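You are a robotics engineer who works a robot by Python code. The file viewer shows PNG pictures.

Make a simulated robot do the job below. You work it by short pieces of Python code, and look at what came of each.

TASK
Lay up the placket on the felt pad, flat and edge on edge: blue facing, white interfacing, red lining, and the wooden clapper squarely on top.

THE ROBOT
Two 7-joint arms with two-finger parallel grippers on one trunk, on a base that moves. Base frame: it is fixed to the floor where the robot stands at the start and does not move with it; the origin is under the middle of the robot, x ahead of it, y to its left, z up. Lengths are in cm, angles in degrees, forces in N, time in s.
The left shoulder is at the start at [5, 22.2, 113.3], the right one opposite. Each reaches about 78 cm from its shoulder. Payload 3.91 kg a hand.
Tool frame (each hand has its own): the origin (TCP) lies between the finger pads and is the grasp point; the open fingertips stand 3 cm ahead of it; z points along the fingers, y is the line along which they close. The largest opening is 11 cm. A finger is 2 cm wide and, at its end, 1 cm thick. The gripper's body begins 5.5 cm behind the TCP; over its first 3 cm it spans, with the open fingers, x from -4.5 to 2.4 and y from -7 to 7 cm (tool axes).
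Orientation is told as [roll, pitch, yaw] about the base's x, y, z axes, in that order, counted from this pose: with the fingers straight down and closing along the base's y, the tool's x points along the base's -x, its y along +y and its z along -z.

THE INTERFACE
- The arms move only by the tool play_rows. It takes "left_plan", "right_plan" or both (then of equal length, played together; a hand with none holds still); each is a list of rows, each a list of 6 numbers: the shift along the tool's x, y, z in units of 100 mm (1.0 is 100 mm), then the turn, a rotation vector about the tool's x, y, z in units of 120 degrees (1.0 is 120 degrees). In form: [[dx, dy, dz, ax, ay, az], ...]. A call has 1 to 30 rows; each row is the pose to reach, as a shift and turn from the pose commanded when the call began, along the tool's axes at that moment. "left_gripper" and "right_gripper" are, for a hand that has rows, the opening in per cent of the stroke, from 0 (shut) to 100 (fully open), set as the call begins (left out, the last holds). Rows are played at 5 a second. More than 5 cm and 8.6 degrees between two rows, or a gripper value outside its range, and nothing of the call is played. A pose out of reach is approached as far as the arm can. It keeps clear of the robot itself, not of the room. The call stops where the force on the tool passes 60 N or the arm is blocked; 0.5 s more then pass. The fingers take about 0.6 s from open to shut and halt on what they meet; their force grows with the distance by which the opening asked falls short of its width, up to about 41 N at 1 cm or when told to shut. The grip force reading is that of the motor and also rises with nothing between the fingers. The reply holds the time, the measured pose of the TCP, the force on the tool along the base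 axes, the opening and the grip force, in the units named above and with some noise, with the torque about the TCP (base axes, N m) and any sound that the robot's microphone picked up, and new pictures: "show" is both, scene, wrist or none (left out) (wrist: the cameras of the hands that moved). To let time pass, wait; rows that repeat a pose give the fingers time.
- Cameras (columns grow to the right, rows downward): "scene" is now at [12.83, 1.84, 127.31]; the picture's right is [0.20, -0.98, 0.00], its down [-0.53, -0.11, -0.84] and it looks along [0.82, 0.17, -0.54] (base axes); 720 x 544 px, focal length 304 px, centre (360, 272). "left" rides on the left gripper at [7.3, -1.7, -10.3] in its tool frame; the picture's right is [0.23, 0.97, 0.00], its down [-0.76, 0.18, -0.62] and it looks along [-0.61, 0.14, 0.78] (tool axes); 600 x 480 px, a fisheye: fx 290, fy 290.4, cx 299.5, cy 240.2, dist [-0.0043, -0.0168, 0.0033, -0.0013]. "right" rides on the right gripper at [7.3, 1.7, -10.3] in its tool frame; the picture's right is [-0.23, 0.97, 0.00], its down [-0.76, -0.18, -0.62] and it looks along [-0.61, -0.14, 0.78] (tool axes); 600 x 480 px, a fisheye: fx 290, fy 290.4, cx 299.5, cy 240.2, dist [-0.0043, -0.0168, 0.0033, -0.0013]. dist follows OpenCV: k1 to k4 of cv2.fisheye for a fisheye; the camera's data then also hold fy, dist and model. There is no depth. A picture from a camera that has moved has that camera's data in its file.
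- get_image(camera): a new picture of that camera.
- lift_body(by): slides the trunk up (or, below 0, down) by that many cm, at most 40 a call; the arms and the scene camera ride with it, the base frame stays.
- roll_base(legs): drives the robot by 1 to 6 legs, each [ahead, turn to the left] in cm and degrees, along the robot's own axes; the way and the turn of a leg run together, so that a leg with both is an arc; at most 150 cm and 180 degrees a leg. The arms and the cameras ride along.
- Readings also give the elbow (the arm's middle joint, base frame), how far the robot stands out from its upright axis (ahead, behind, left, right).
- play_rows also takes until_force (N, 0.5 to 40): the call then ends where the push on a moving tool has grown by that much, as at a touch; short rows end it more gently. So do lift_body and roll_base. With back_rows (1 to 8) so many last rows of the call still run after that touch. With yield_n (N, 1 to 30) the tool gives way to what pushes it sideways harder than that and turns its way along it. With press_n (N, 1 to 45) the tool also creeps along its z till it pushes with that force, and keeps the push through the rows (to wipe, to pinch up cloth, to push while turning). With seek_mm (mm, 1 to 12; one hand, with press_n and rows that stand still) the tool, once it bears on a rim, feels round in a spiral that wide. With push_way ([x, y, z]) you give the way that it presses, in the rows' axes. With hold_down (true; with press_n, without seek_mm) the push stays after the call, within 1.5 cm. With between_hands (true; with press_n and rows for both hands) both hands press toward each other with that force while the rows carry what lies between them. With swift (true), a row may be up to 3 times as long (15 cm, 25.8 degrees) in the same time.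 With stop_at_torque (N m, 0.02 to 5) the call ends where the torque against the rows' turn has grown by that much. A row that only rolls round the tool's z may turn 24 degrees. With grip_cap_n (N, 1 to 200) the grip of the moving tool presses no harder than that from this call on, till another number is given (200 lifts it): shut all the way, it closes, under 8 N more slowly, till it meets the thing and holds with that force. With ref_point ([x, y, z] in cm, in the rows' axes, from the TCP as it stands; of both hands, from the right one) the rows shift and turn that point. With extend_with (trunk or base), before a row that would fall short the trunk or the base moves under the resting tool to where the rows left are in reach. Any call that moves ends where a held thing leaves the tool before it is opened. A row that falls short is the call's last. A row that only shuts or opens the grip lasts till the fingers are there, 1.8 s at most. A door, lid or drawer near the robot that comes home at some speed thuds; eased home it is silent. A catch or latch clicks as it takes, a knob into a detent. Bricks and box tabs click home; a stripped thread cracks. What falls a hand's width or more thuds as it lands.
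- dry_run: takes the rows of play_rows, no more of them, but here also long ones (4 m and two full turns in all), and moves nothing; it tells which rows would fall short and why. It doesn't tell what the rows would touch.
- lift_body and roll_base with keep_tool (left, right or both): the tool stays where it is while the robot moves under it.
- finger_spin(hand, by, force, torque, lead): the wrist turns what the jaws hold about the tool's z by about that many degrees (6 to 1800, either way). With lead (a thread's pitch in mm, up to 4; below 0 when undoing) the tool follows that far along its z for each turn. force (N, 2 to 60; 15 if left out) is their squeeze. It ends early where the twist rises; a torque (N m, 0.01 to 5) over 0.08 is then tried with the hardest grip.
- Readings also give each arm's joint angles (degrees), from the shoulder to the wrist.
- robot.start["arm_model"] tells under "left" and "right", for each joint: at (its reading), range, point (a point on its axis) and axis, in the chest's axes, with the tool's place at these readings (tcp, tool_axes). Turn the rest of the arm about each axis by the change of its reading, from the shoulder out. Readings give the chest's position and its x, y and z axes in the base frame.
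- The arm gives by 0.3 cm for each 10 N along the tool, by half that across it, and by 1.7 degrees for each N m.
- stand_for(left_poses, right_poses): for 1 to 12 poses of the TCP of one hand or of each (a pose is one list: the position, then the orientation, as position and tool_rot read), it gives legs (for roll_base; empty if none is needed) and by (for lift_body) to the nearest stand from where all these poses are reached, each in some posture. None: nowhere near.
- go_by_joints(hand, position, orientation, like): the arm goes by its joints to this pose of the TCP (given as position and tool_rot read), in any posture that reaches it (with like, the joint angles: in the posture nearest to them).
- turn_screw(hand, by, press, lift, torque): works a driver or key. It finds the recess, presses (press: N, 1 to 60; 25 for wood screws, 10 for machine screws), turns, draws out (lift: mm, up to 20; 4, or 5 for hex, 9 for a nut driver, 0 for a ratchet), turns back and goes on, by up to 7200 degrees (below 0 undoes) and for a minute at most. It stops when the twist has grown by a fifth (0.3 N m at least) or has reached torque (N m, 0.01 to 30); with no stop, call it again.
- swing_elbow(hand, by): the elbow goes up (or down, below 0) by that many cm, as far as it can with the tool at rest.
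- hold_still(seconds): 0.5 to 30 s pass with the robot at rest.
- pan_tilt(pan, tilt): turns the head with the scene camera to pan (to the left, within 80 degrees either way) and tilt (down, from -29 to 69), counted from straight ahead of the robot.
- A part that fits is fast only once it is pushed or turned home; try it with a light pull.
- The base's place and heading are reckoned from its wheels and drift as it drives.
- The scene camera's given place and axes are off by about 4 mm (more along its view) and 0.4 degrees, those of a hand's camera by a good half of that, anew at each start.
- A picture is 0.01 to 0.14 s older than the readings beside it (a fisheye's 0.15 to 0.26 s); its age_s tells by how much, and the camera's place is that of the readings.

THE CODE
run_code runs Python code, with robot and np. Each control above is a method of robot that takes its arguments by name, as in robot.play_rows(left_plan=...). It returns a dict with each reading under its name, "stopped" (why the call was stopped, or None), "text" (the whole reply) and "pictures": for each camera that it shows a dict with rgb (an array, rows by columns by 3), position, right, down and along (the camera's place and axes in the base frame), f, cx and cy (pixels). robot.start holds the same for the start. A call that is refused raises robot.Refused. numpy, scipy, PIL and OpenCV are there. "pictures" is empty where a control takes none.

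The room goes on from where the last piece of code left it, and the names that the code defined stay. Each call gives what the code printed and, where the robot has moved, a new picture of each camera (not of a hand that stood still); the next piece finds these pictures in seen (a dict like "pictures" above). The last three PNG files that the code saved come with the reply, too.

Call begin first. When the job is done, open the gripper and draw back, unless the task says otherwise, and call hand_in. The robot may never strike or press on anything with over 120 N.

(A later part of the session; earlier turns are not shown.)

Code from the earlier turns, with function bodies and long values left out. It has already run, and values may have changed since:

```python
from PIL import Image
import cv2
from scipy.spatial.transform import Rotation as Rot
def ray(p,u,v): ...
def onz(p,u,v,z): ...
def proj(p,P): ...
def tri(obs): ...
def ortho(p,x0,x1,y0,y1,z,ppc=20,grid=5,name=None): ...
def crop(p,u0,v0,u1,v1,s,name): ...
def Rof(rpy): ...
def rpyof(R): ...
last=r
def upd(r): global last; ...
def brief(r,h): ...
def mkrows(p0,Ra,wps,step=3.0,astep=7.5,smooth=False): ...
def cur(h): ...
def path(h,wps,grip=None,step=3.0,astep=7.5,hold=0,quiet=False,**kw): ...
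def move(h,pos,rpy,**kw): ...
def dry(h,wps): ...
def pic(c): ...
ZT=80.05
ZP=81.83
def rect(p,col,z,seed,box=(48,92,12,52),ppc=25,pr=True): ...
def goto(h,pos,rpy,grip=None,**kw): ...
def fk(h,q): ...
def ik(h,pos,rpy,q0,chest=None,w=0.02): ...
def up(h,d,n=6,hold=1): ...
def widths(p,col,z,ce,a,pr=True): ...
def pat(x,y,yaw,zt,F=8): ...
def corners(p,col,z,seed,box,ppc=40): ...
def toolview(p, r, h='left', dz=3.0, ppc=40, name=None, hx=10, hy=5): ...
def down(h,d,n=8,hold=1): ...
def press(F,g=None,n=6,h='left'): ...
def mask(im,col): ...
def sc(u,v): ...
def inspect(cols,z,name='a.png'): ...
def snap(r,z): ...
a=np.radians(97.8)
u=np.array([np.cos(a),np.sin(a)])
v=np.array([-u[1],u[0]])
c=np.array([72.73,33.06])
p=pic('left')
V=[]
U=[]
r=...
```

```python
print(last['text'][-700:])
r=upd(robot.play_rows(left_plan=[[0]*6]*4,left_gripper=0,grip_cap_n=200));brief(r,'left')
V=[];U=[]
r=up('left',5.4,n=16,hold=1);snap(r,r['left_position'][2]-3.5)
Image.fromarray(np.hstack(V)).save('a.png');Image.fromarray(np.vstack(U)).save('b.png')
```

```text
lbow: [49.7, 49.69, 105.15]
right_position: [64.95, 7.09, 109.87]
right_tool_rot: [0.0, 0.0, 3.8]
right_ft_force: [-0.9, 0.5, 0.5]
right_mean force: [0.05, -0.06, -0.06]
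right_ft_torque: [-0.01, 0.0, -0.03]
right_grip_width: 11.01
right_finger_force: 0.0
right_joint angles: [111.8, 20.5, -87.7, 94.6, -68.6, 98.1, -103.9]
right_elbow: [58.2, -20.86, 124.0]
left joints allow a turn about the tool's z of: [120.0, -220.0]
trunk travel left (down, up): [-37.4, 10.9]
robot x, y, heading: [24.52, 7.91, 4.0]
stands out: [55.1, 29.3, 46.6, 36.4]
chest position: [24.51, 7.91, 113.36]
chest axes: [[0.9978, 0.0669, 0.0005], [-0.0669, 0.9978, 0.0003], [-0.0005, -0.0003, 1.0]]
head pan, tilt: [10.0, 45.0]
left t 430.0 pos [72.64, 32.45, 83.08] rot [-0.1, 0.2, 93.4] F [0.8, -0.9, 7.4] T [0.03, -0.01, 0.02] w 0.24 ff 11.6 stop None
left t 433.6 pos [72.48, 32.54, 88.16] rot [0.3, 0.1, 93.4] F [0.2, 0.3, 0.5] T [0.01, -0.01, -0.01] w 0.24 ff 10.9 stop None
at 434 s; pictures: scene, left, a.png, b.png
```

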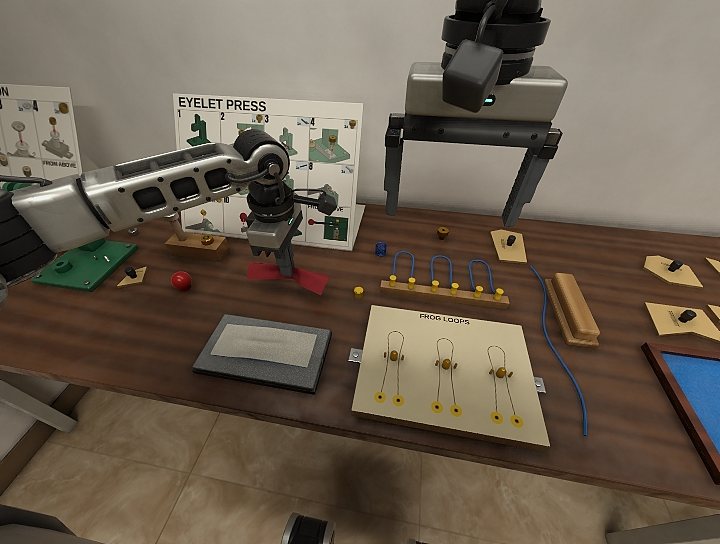

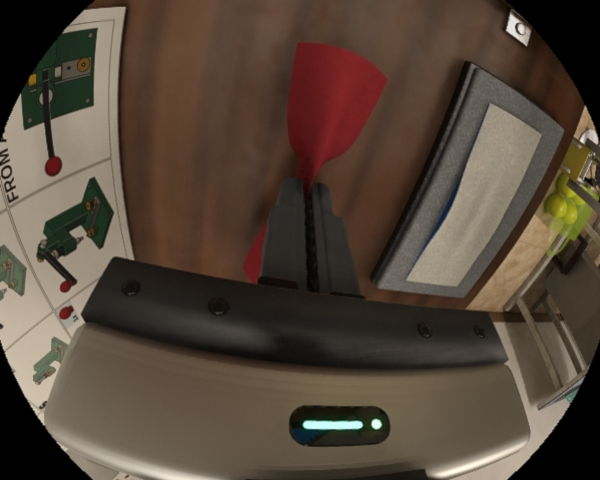

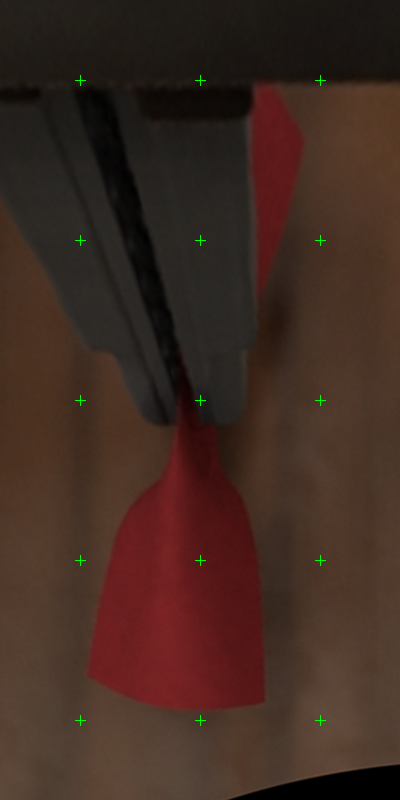

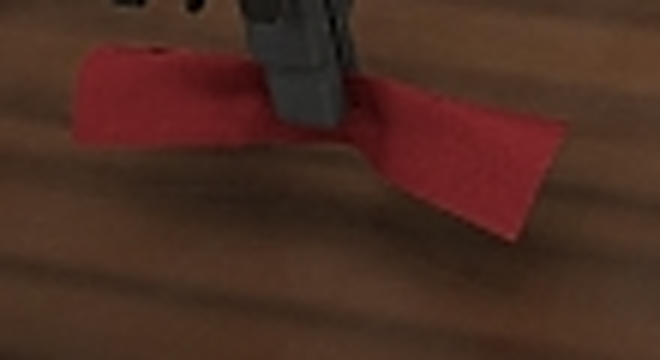

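```python
def smooth(h,pos,rpy,n=28,hold=1,**kw):
    p0,Ra=cur(h);rv=Rot.from_matrix(Ra.T@Rof(rpy)).as_rotvec();d=Ra.T@(np.array(pos)-p0)
    rows=[]
    for i in range(1,n+1):
        s=0.5-0.5*np.cos(np.pi*i/n)
        rows.append([float(x) for x in np.r_[d*s/10,np.degrees(rv)*s/120]])
    rows+=[rows[-1]]*hold
    r=upd(robot.play_rows(**{h+'_plan':rows},**kw));brief(r,h);return r
def snap2(r,z):
    V.append(toolview(pic('left'),r,dz=r['left_position'][2]-z))
    U.append(cv2.resize(pic('scene')['rgb'][310:390,195:335],None,fx=5,fy=5,interpolation=cv2.INTER_CUBIC))
def show():
    Image.fromarray(np.hstack(V)).save('a.png');Image.fromarray(np.vstack(U)).save('b.png')
V=[];U=[]
r=smooth('left',[58.82,31.5,88.7],[0,0,96.2],n=26)
snap2(r,82.05);show()
```

```text
left t 439.3 pos [58.9, 31.51, 88.72] rot [0.1, -0.2, 96.3] F [0.1, 0.2, -0.4] T [0.02, -0.01, -0.01] w 0.24 ff 10.9 stop None
at 439 s; pictures: scene, left, a.png, b.png
```

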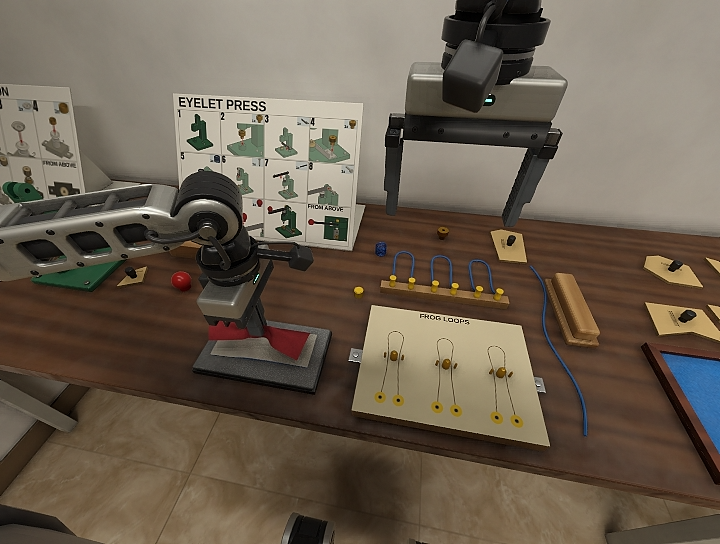

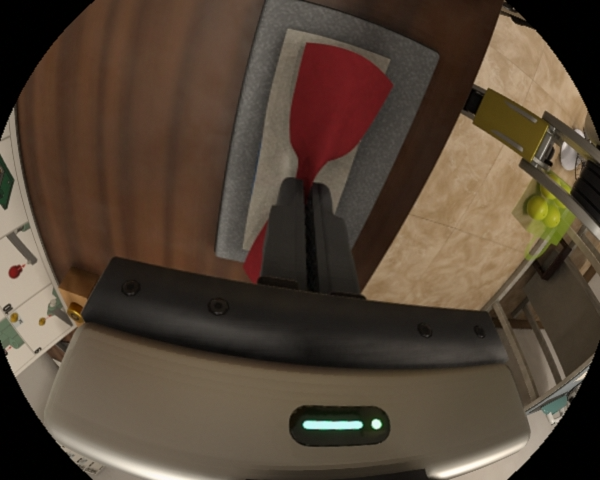

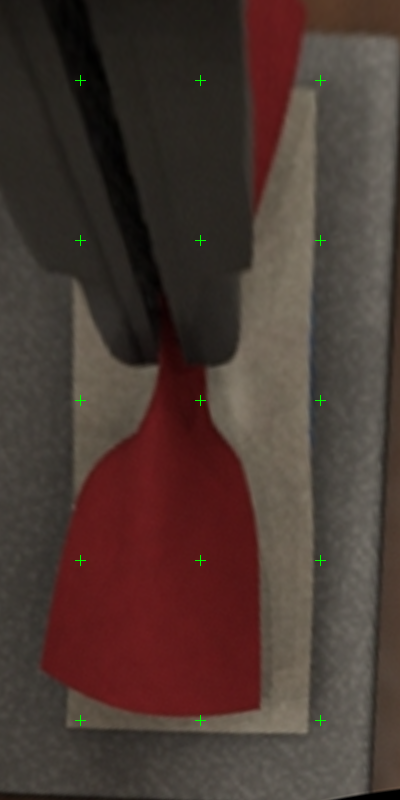

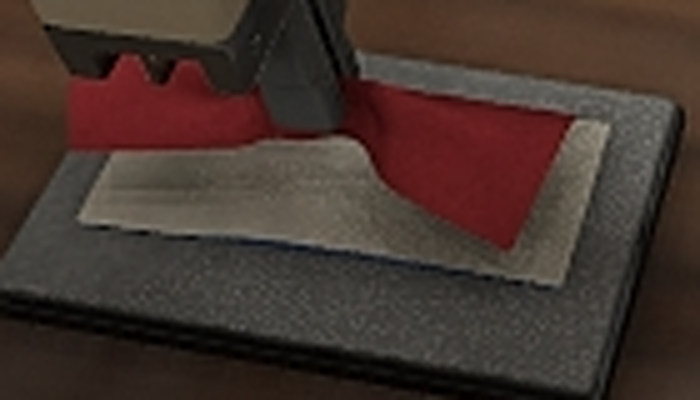

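```python
V=[];U=[]
r=smooth('left',[58.92,31.25,87.0],[0,0,96.3],n=8);snap2(r,82.05)
r=down('left',r['left_position'][2]-86.1,n=5);snap2(r,82.05)
r=down('left',r['left_position'][2]-85.5,n=5);snap2(r,82.05)
show()
```

```text
left t 441.5 pos [58.87, 31.15, 87.0] rot [-0.1, 0.1, 96.2] F [0.1, 0.1, 0.7] T [-0.05, -0.01, 0.01] w 0.24 ff 11.2 stop None
left t 443.3 pos [58.99, 31.25, 86.08] rot [-0.1, 0.1, 96.3] F [0.1, 0.5, -0.1] T [0.02, 0.03, 0.01] w 0.24 ff 10.9 stop None
left t 444.6 pos [59.02, 31.29, 85.6] rot [-0.1, 0.1, 96.3] F [-0.7, -0.5, 1.1] T [0.03, 0.04, -0.01] w 0.24 ff 11.2 stop None
at 445 s; pictures: scene, left, a.png, b.png
```

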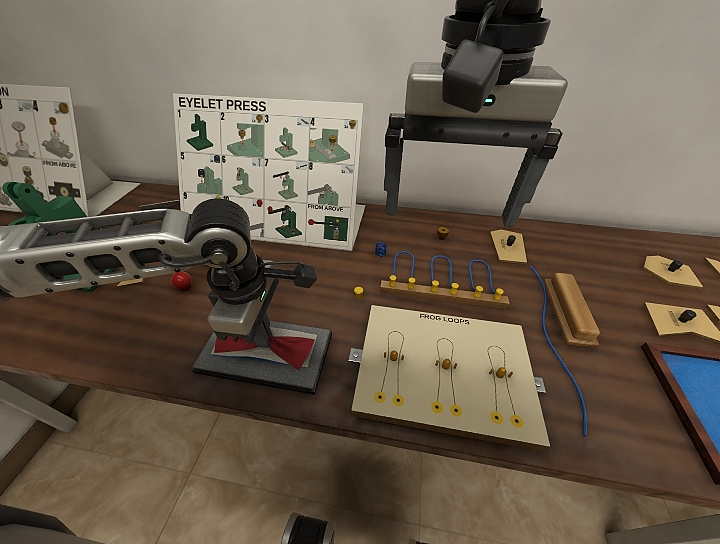

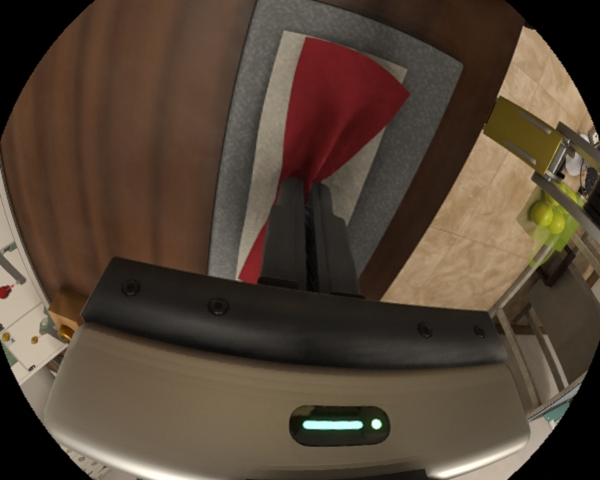

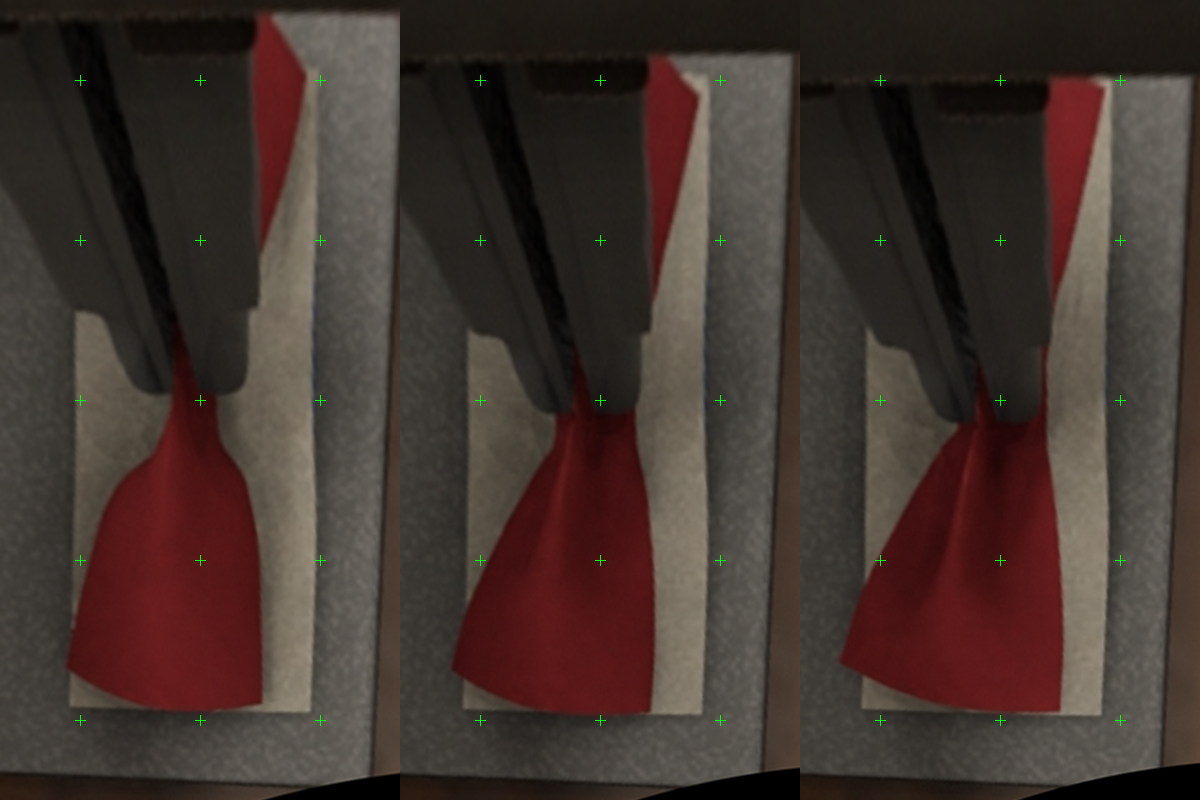

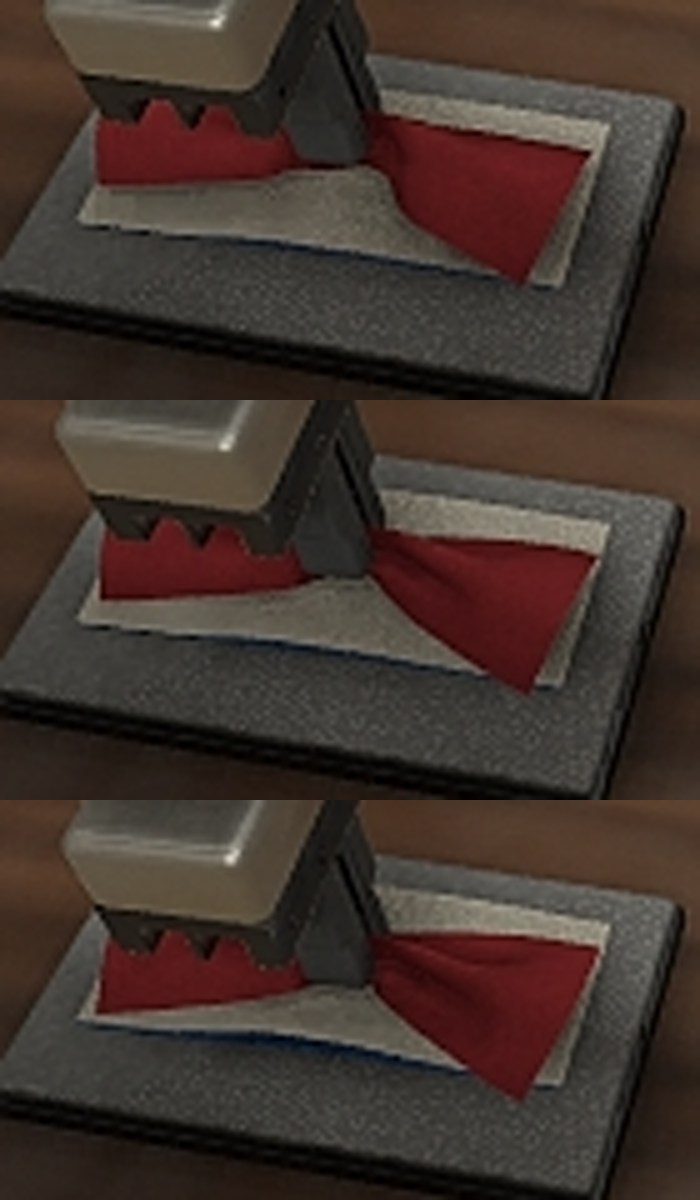

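```python
V=[];U=[]
def rel(h,d,rz=0,n=6,hold=1,**kw):
    # d in tool axes (cm), rz = turn CCW seen from above (deg)
    rows=[[d[0]/10*s,d[1]/10*s,d[2]/10*s,0,0,-rz/120*s] for s in [0.5-0.5*np.cos(np.pi*i/n) for i in range(1,n+1)]]
    rows=[[float(x) for x in q] for q in rows];rows+=[rows[-1]]*hold
    r=upd(robot.play_rows(**{h+'_plan':rows},**kw));brief(r,h);return r
r=rel('left',[0,0,-0.5],n=4);snap2(r,82.05)
r=rel('left',[0,-0.6,0],n=5);snap2(r,82.05)
r=rel('left',[0,-0.5,0.15],n=5);snap2(r,82.05)
show()
```

```text
left t 445.7 pos [58.97, 31.33, 86.13] rot [-0.1, 0.1, 96.3] F [0.4, -0.6, 0.9] T [0.02, -0.02, -0.02] w 0.24 ff 11.5 stop None
left t 447.0 pos [59.45, 31.28, 85.92] rot [-0.1, 0.1, 96.3] F [0.1, 0.0, 0.7] T [-0.02, 0.01, -0.04] w 0.24 ff 11.4 stop None
left t 448.3 pos [60.0, 31.3, 85.9] rot [-0.1, 0.1, 96.3] F [-1.1, 0.3, 0.1] T [-0.01, -0.02, -0.02] w 0.24 ff 11.3 stop None
at 448 s; pictures: scene, left, a.png, b.png
```

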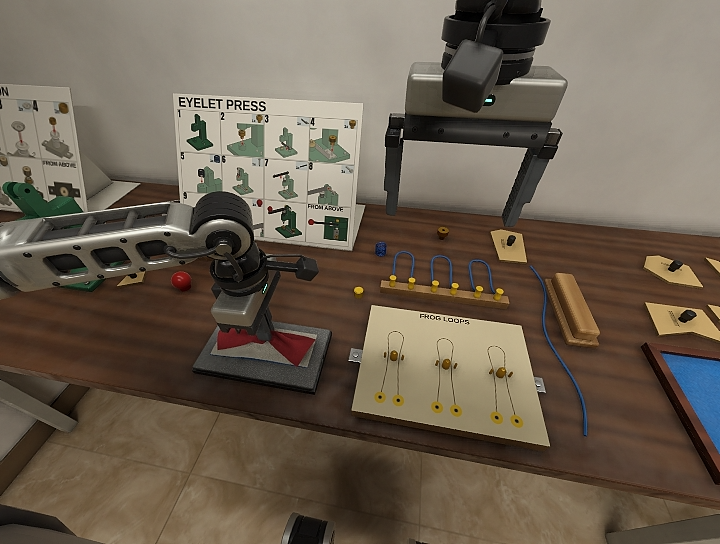

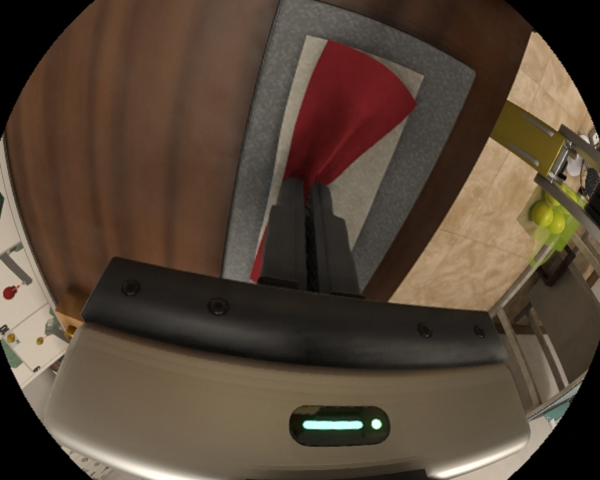

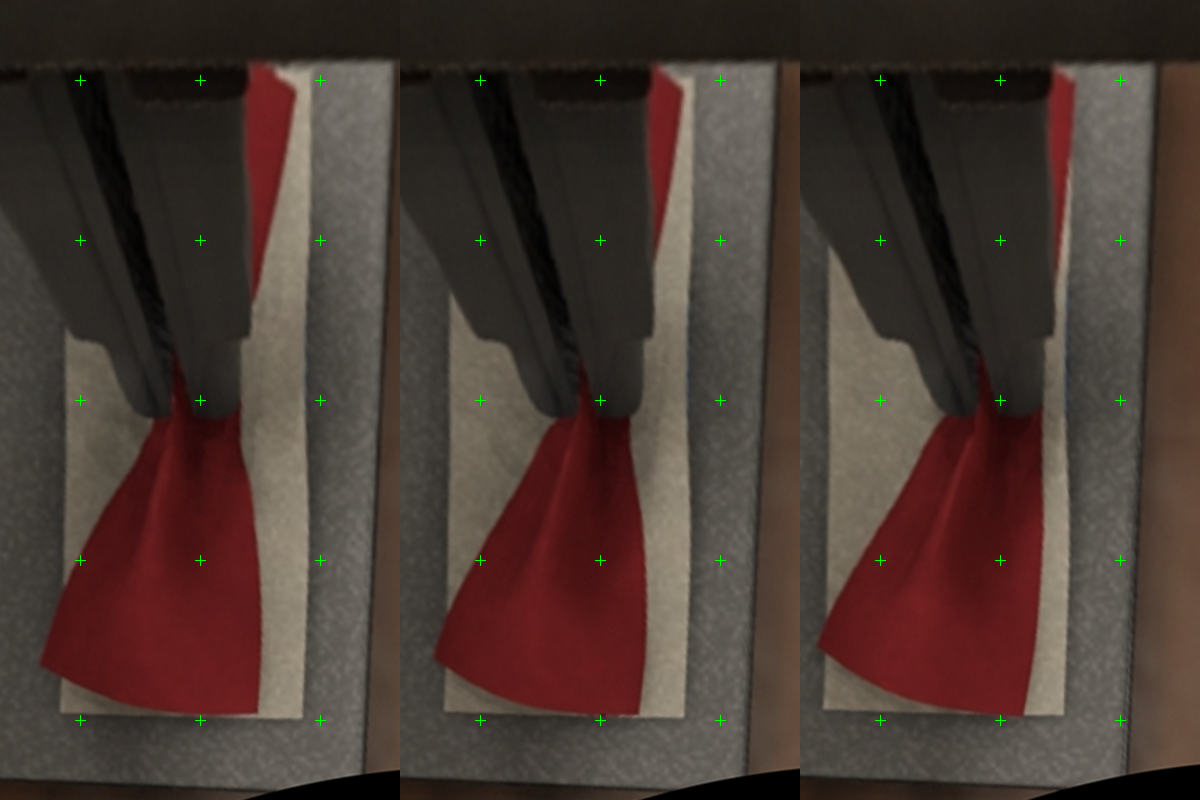

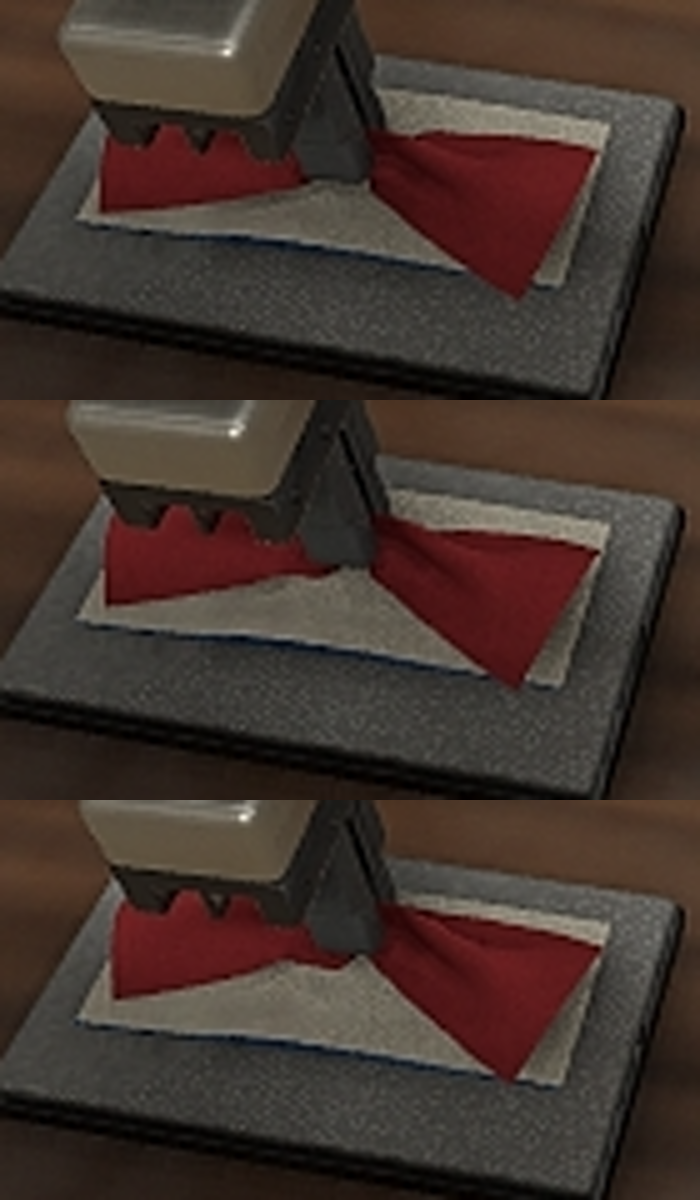

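```python
V=[];U=[]
r=rel('left',[0,-0.45,0.25],n=5);snap2(r,82.05)
r=rel('left',[0,0,0.25],n=3);snap2(r,82.05)
show()
```

```text
left t 449.6 pos [60.45, 31.35, 85.66] rot [-0.1, 0.1, 96.2] F [0.4, 0.2, 0.4] T [0.03, 0.03, -0.01] w 0.24 ff 11.7 stop None
left t 450.5 pos [60.48, 31.33, 85.45] rot [-0.1, 0.1, 96.3] F [-0.3, -0.2, 0.1] T [-0.02, -0.01, 0.03] w 0.24 ff 11.5 stop None
at 451 s; pictures: scene, left, a.png, b.png
```

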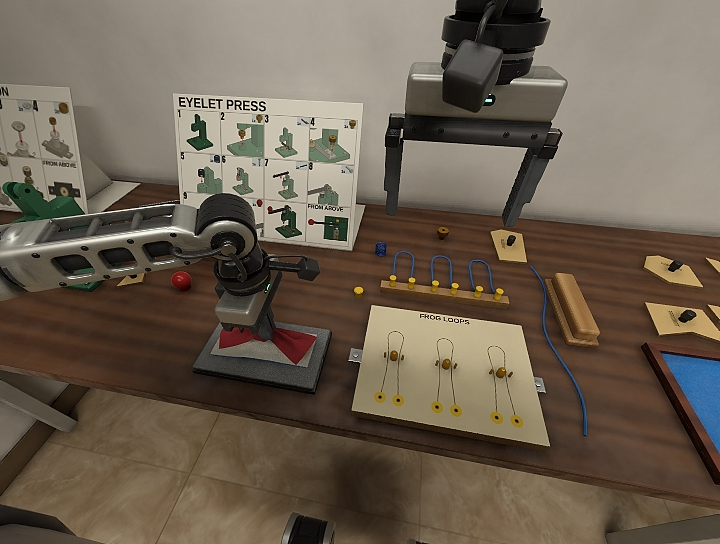

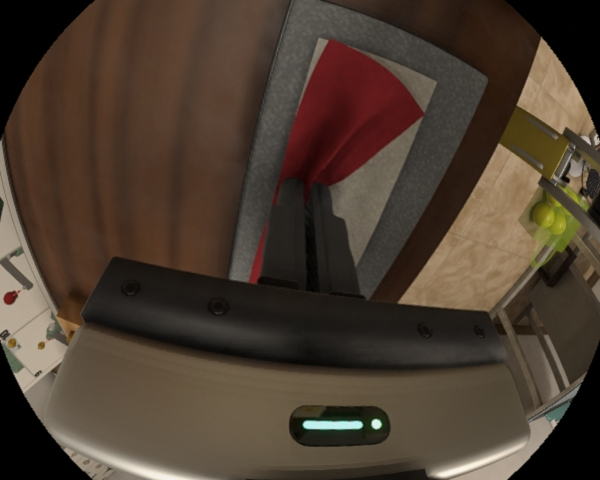

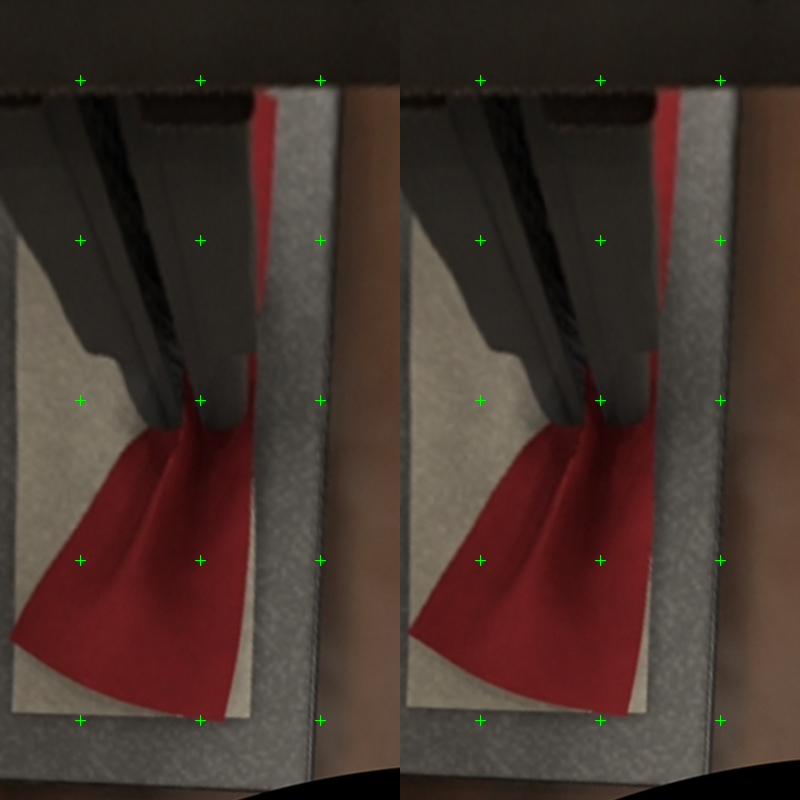

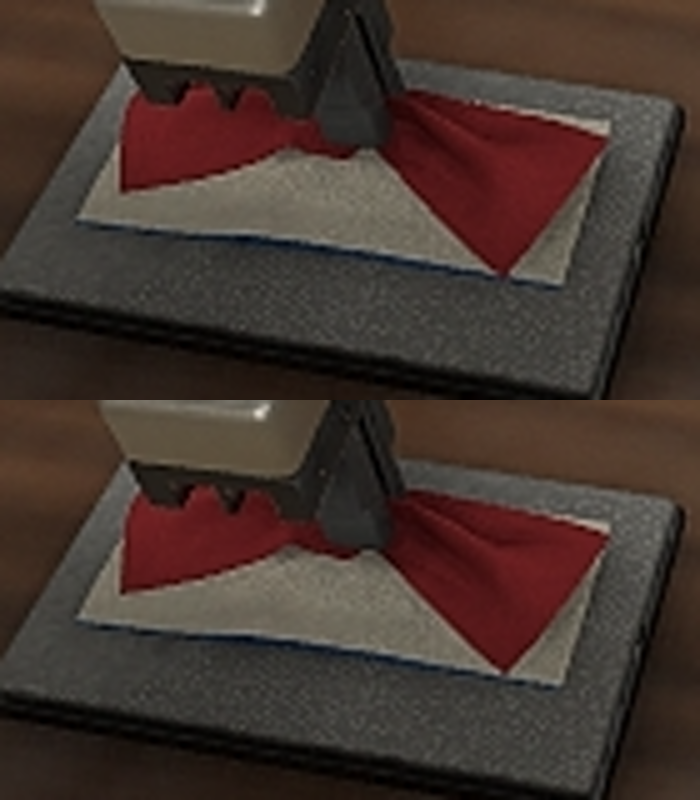

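```python
V=[];U=[]
r=rel('left',[0,0.8,0],n=6);snap2(r,82.05)
r=rel('left',[0,0.75,0],n=6);snap2(r,82.05)
show()
```

```text
left t 452.0 pos [59.66, 31.34, 85.29] rot [-0.2, 0.1, 96.3] F [0.4, -1.2, 0.5] T [0.07, -0.03, -0.01] w 0.24 ff 11.3 stop None
left t 453.5 pos [58.9, 31.25, 85.34] rot [-0.1, 0.1, 96.3] F [-0.2, 0.5, 0.5] T [0.02, -0.02, 0.0] w 0.24 ff 10.6 stop None
at 454 s; pictures: scene, left, a.png, b.png
```

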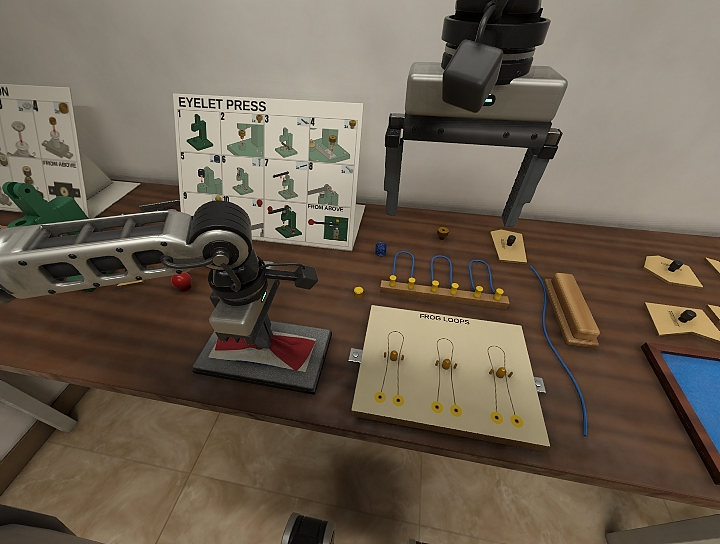

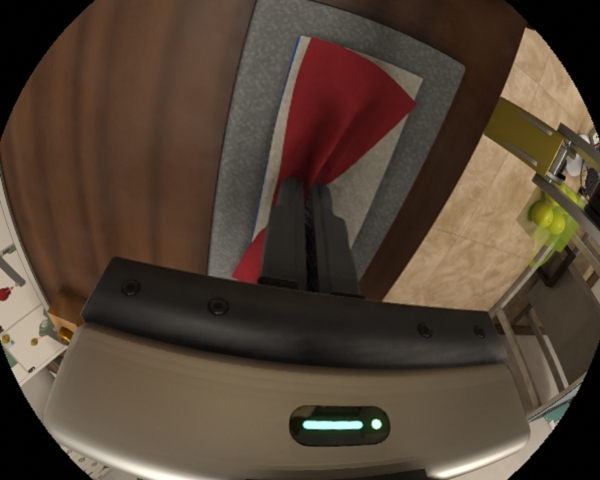

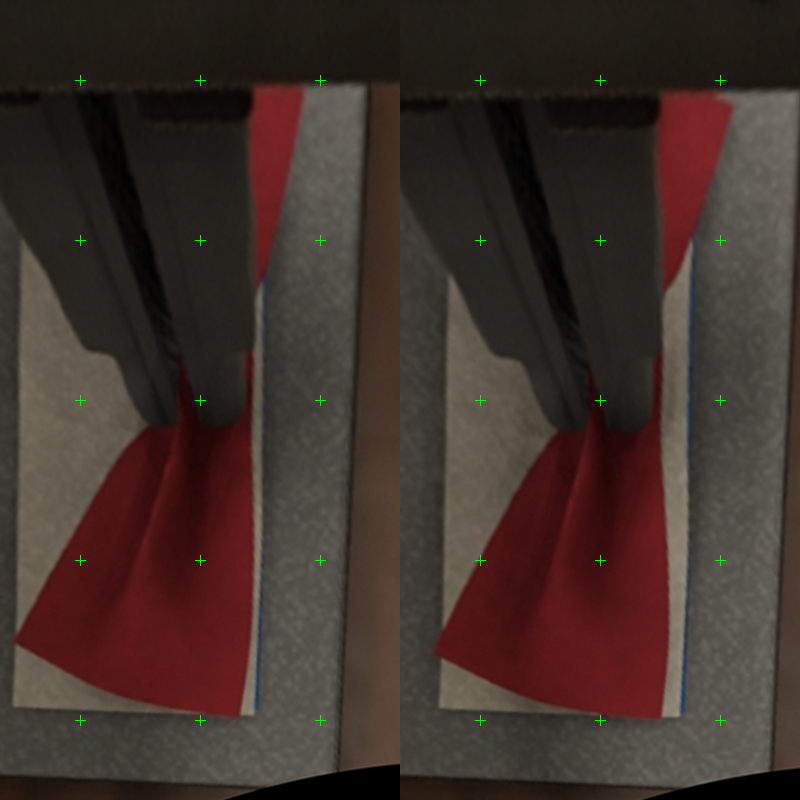

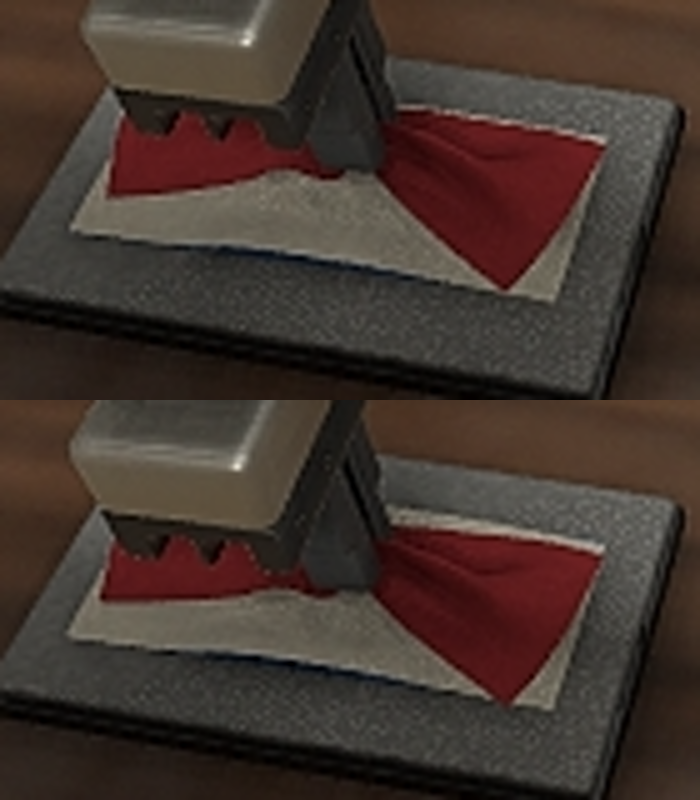

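```python
V=[];U=[]
r=rel('left',[0,0,-0.35],n=3,hold=0)
r=rel('left',[0.0,0.65,0],rz=2.5,n=6);snap2(r,82.05)
show()
```

```text
left t 454.5 pos [59.01, 31.24, 85.98] rot [-0.1, 0.1, 96.3] F [-0.2, -0.5, -0.7] T [0.0, -0.03, 0.0] w 0.24 ff 11.5 stop None
left t 456.0 pos [58.23, 31.21, 85.81] rot [0.0, 0.0, 98.6] F [0.3, 0.6, 0.2] T [-0.01, 0.0, -0.02] w 0.24 ff 11.3 stop None
at 456 s; pictures: scene, left, a.png, b.png
```

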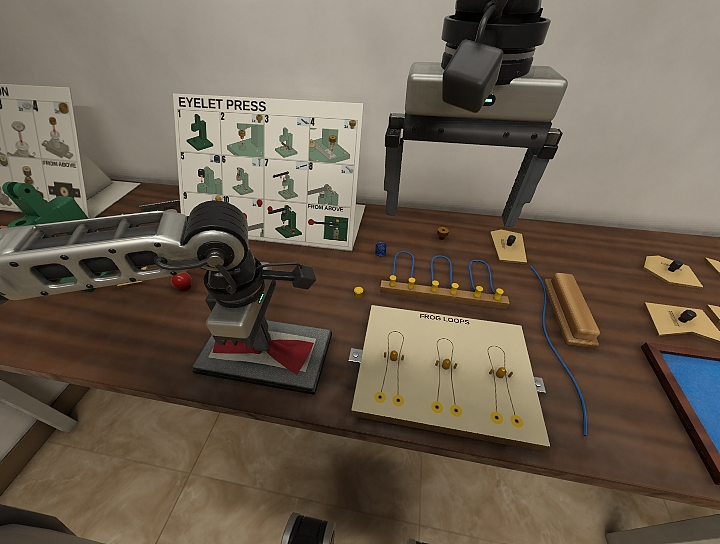

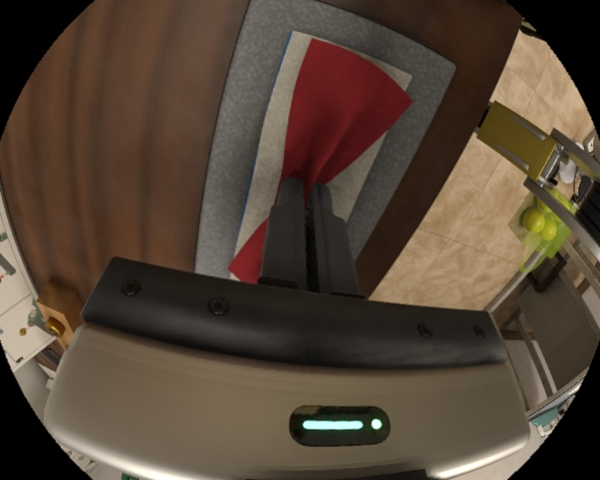

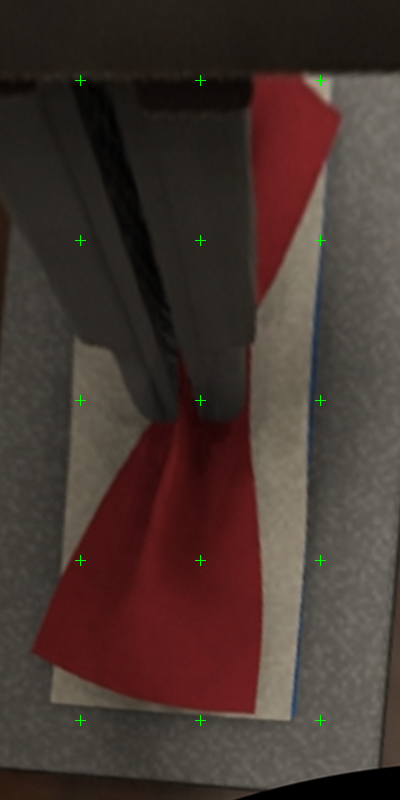

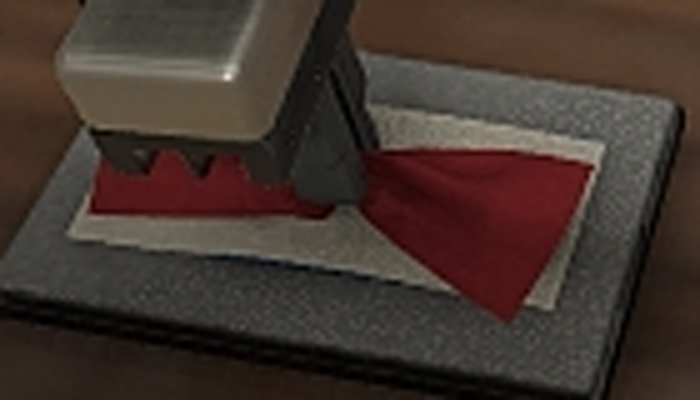

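```python
V=[];U=[]
r=rel('left',[0,0,0.4],n=4,hold=0)
r=press(3,n=8);snap2(r,82.05)
r=press(3,14,4);snap2(r,82.05)
show()
```

```text
left t 457.0 pos [58.23, 31.1, 85.47] rot [0.0, 0.0, 98.6] F [0.4, -0.5, 1.2] T [-0.06, 0.02, -0.03] w 0.24 ff 10.9 stop None
left t 458.8 pos [58.23, 31.09, 85.46] rot [0.0, 0.0, 98.6] F [-0.3, 0.2, 3.3] T [0.01, 0.02, -0.04] w 0.24 ff 11.5 stop None
left t 460.1 pos [58.28, 31.21, 85.04] rot [0.0, 0.0, 98.6] F [-0.2, 0.6, 4.6] T [0.0, 0.07, 0.01] w 1.53 ff 0.0 stop None
at 460 s; pictures: scene, left, a.png, b.png
```

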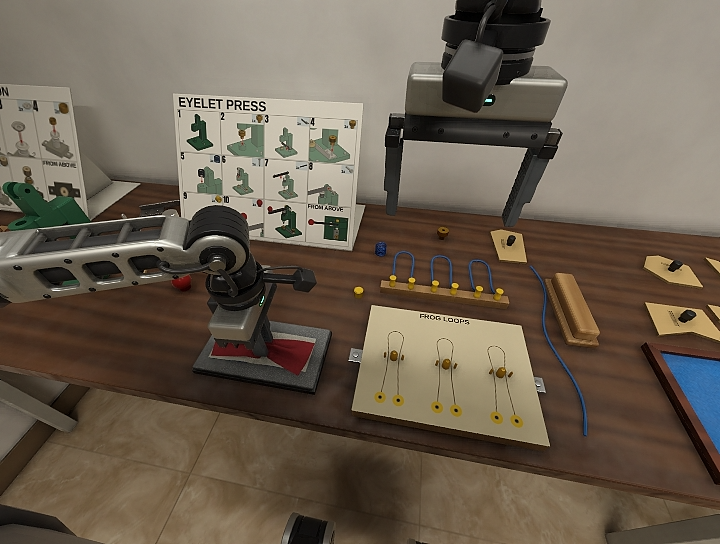

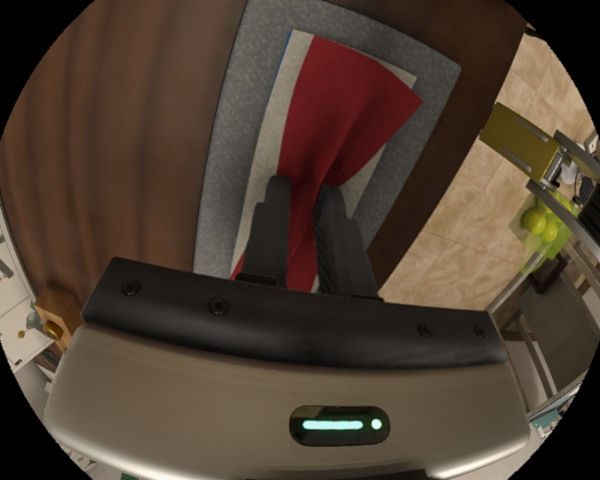

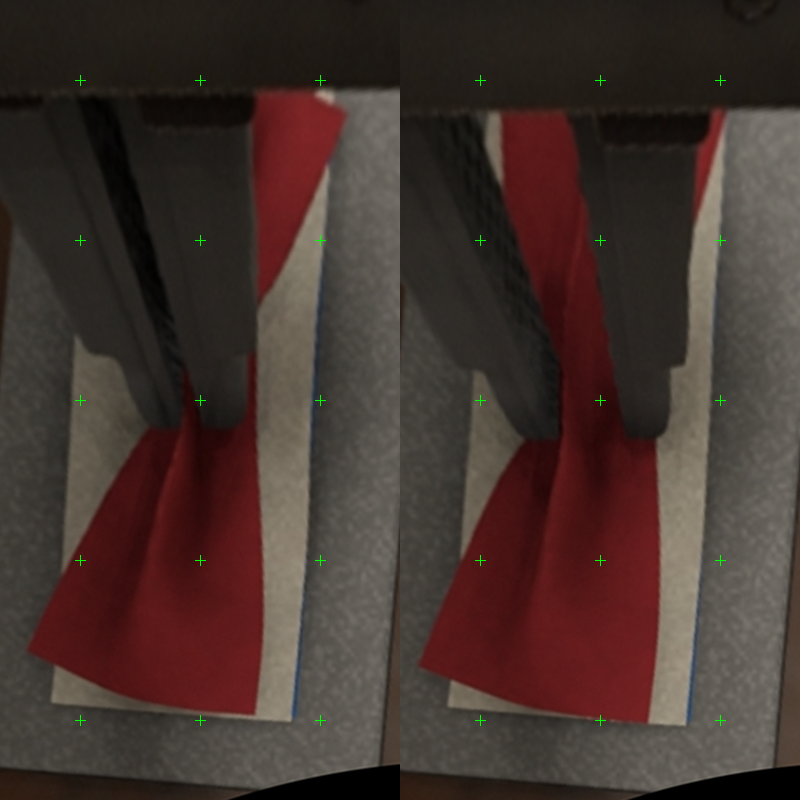

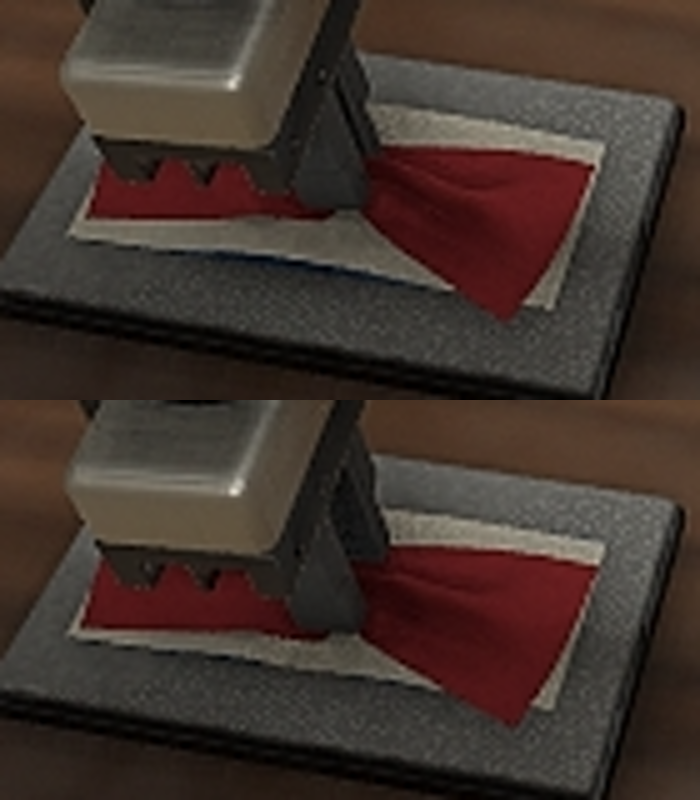

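```python
V=[];U=[]
r=press(3,25,4);snap2(r,82.05)
r=press(3,34,4);snap2(r,82.05)
show()
```

```text
left t 461.4 pos [58.29, 31.2, 85.05] rot [0.0, 0.0, 98.6] F [-0.3, 0.2, 2.4] T [-0.02, 0.01, 0.01] w 2.72 ff 0.1 stop None
left t 462.6 pos [58.29, 31.18, 85.04] rot [0.0, 0.0, 98.6] F [0.2, 0.4, 1.8] T [0.0, 0.02, -0.02] w 3.7 ff 0.1 stop None
at 463 s; pictures: scene, left, a.png, b.png
```

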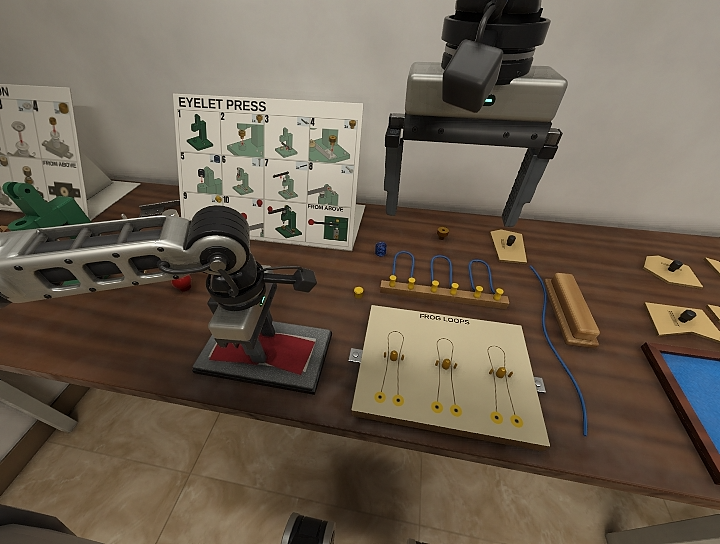

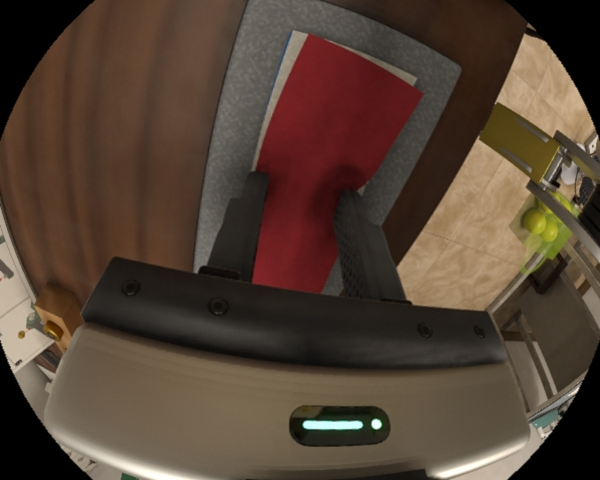

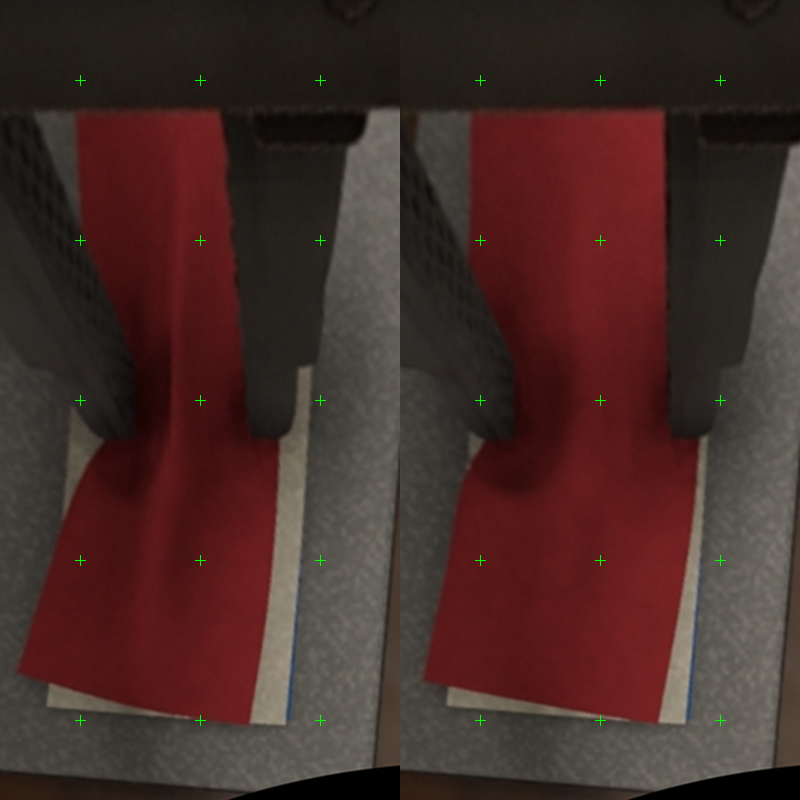

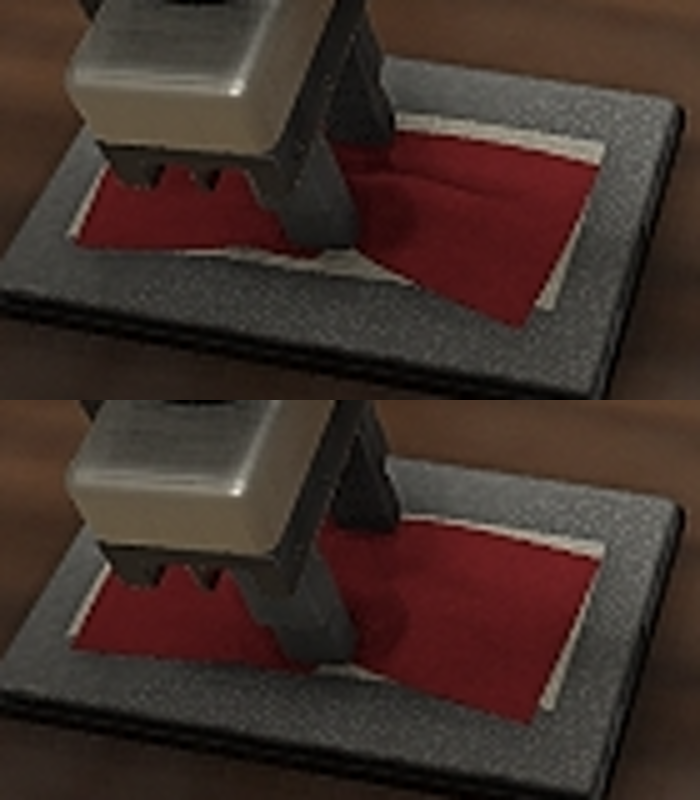

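```python
r=up('left',3)
r=goto('left',[58.35,31.35,92],[0,0,93.8],grip=100)
G=pic('left');ortho(G,51,66,20,43,ZP+.3,50,0,'a.png')
RD=rect(G,'red',ZP+.3,(58,31))
r=move('left',[58.2,31.35,90],[0,0,5.7],hold=3)
G2=pic('left');ortho(G2,51,66,20,43,ZP+.3,50,0,'b.png')
print(r['left_joint angles'])
```

```text
left t 464.3 pos [58.25, 31.24, 88.08] rot [0.0, 0.0, 98.6] F [-0.2, 0.6, -0.6] T [0.01, -0.02, 0.01] w 3.71 ff 0.1 stop None
left t 466.6 pos [58.55, 31.18, 91.87] rot [0.5, -0.3, 93.5] F [0.8, -1.0, 0.3] T [-0.05, -0.02, 0.02] w 10.99 ff 0.2 stop None
red c [57.78 31.18] L 15.57 W 5.58 ang 94.85
left t 469.7 pos [57.94, 31.32, 90.09] rot [-0.1, 0.0, 5.8] F [-0.6, -1.0, 0.0] T [-0.02, -0.04, -0.01] w 10.99 ff 0.0 stop None
[70.5, 58.4, -77.1, 125.9, -100.4, 92.7, -112.0]
at 470 s; pictures: scene, left, a.png, b.png
```

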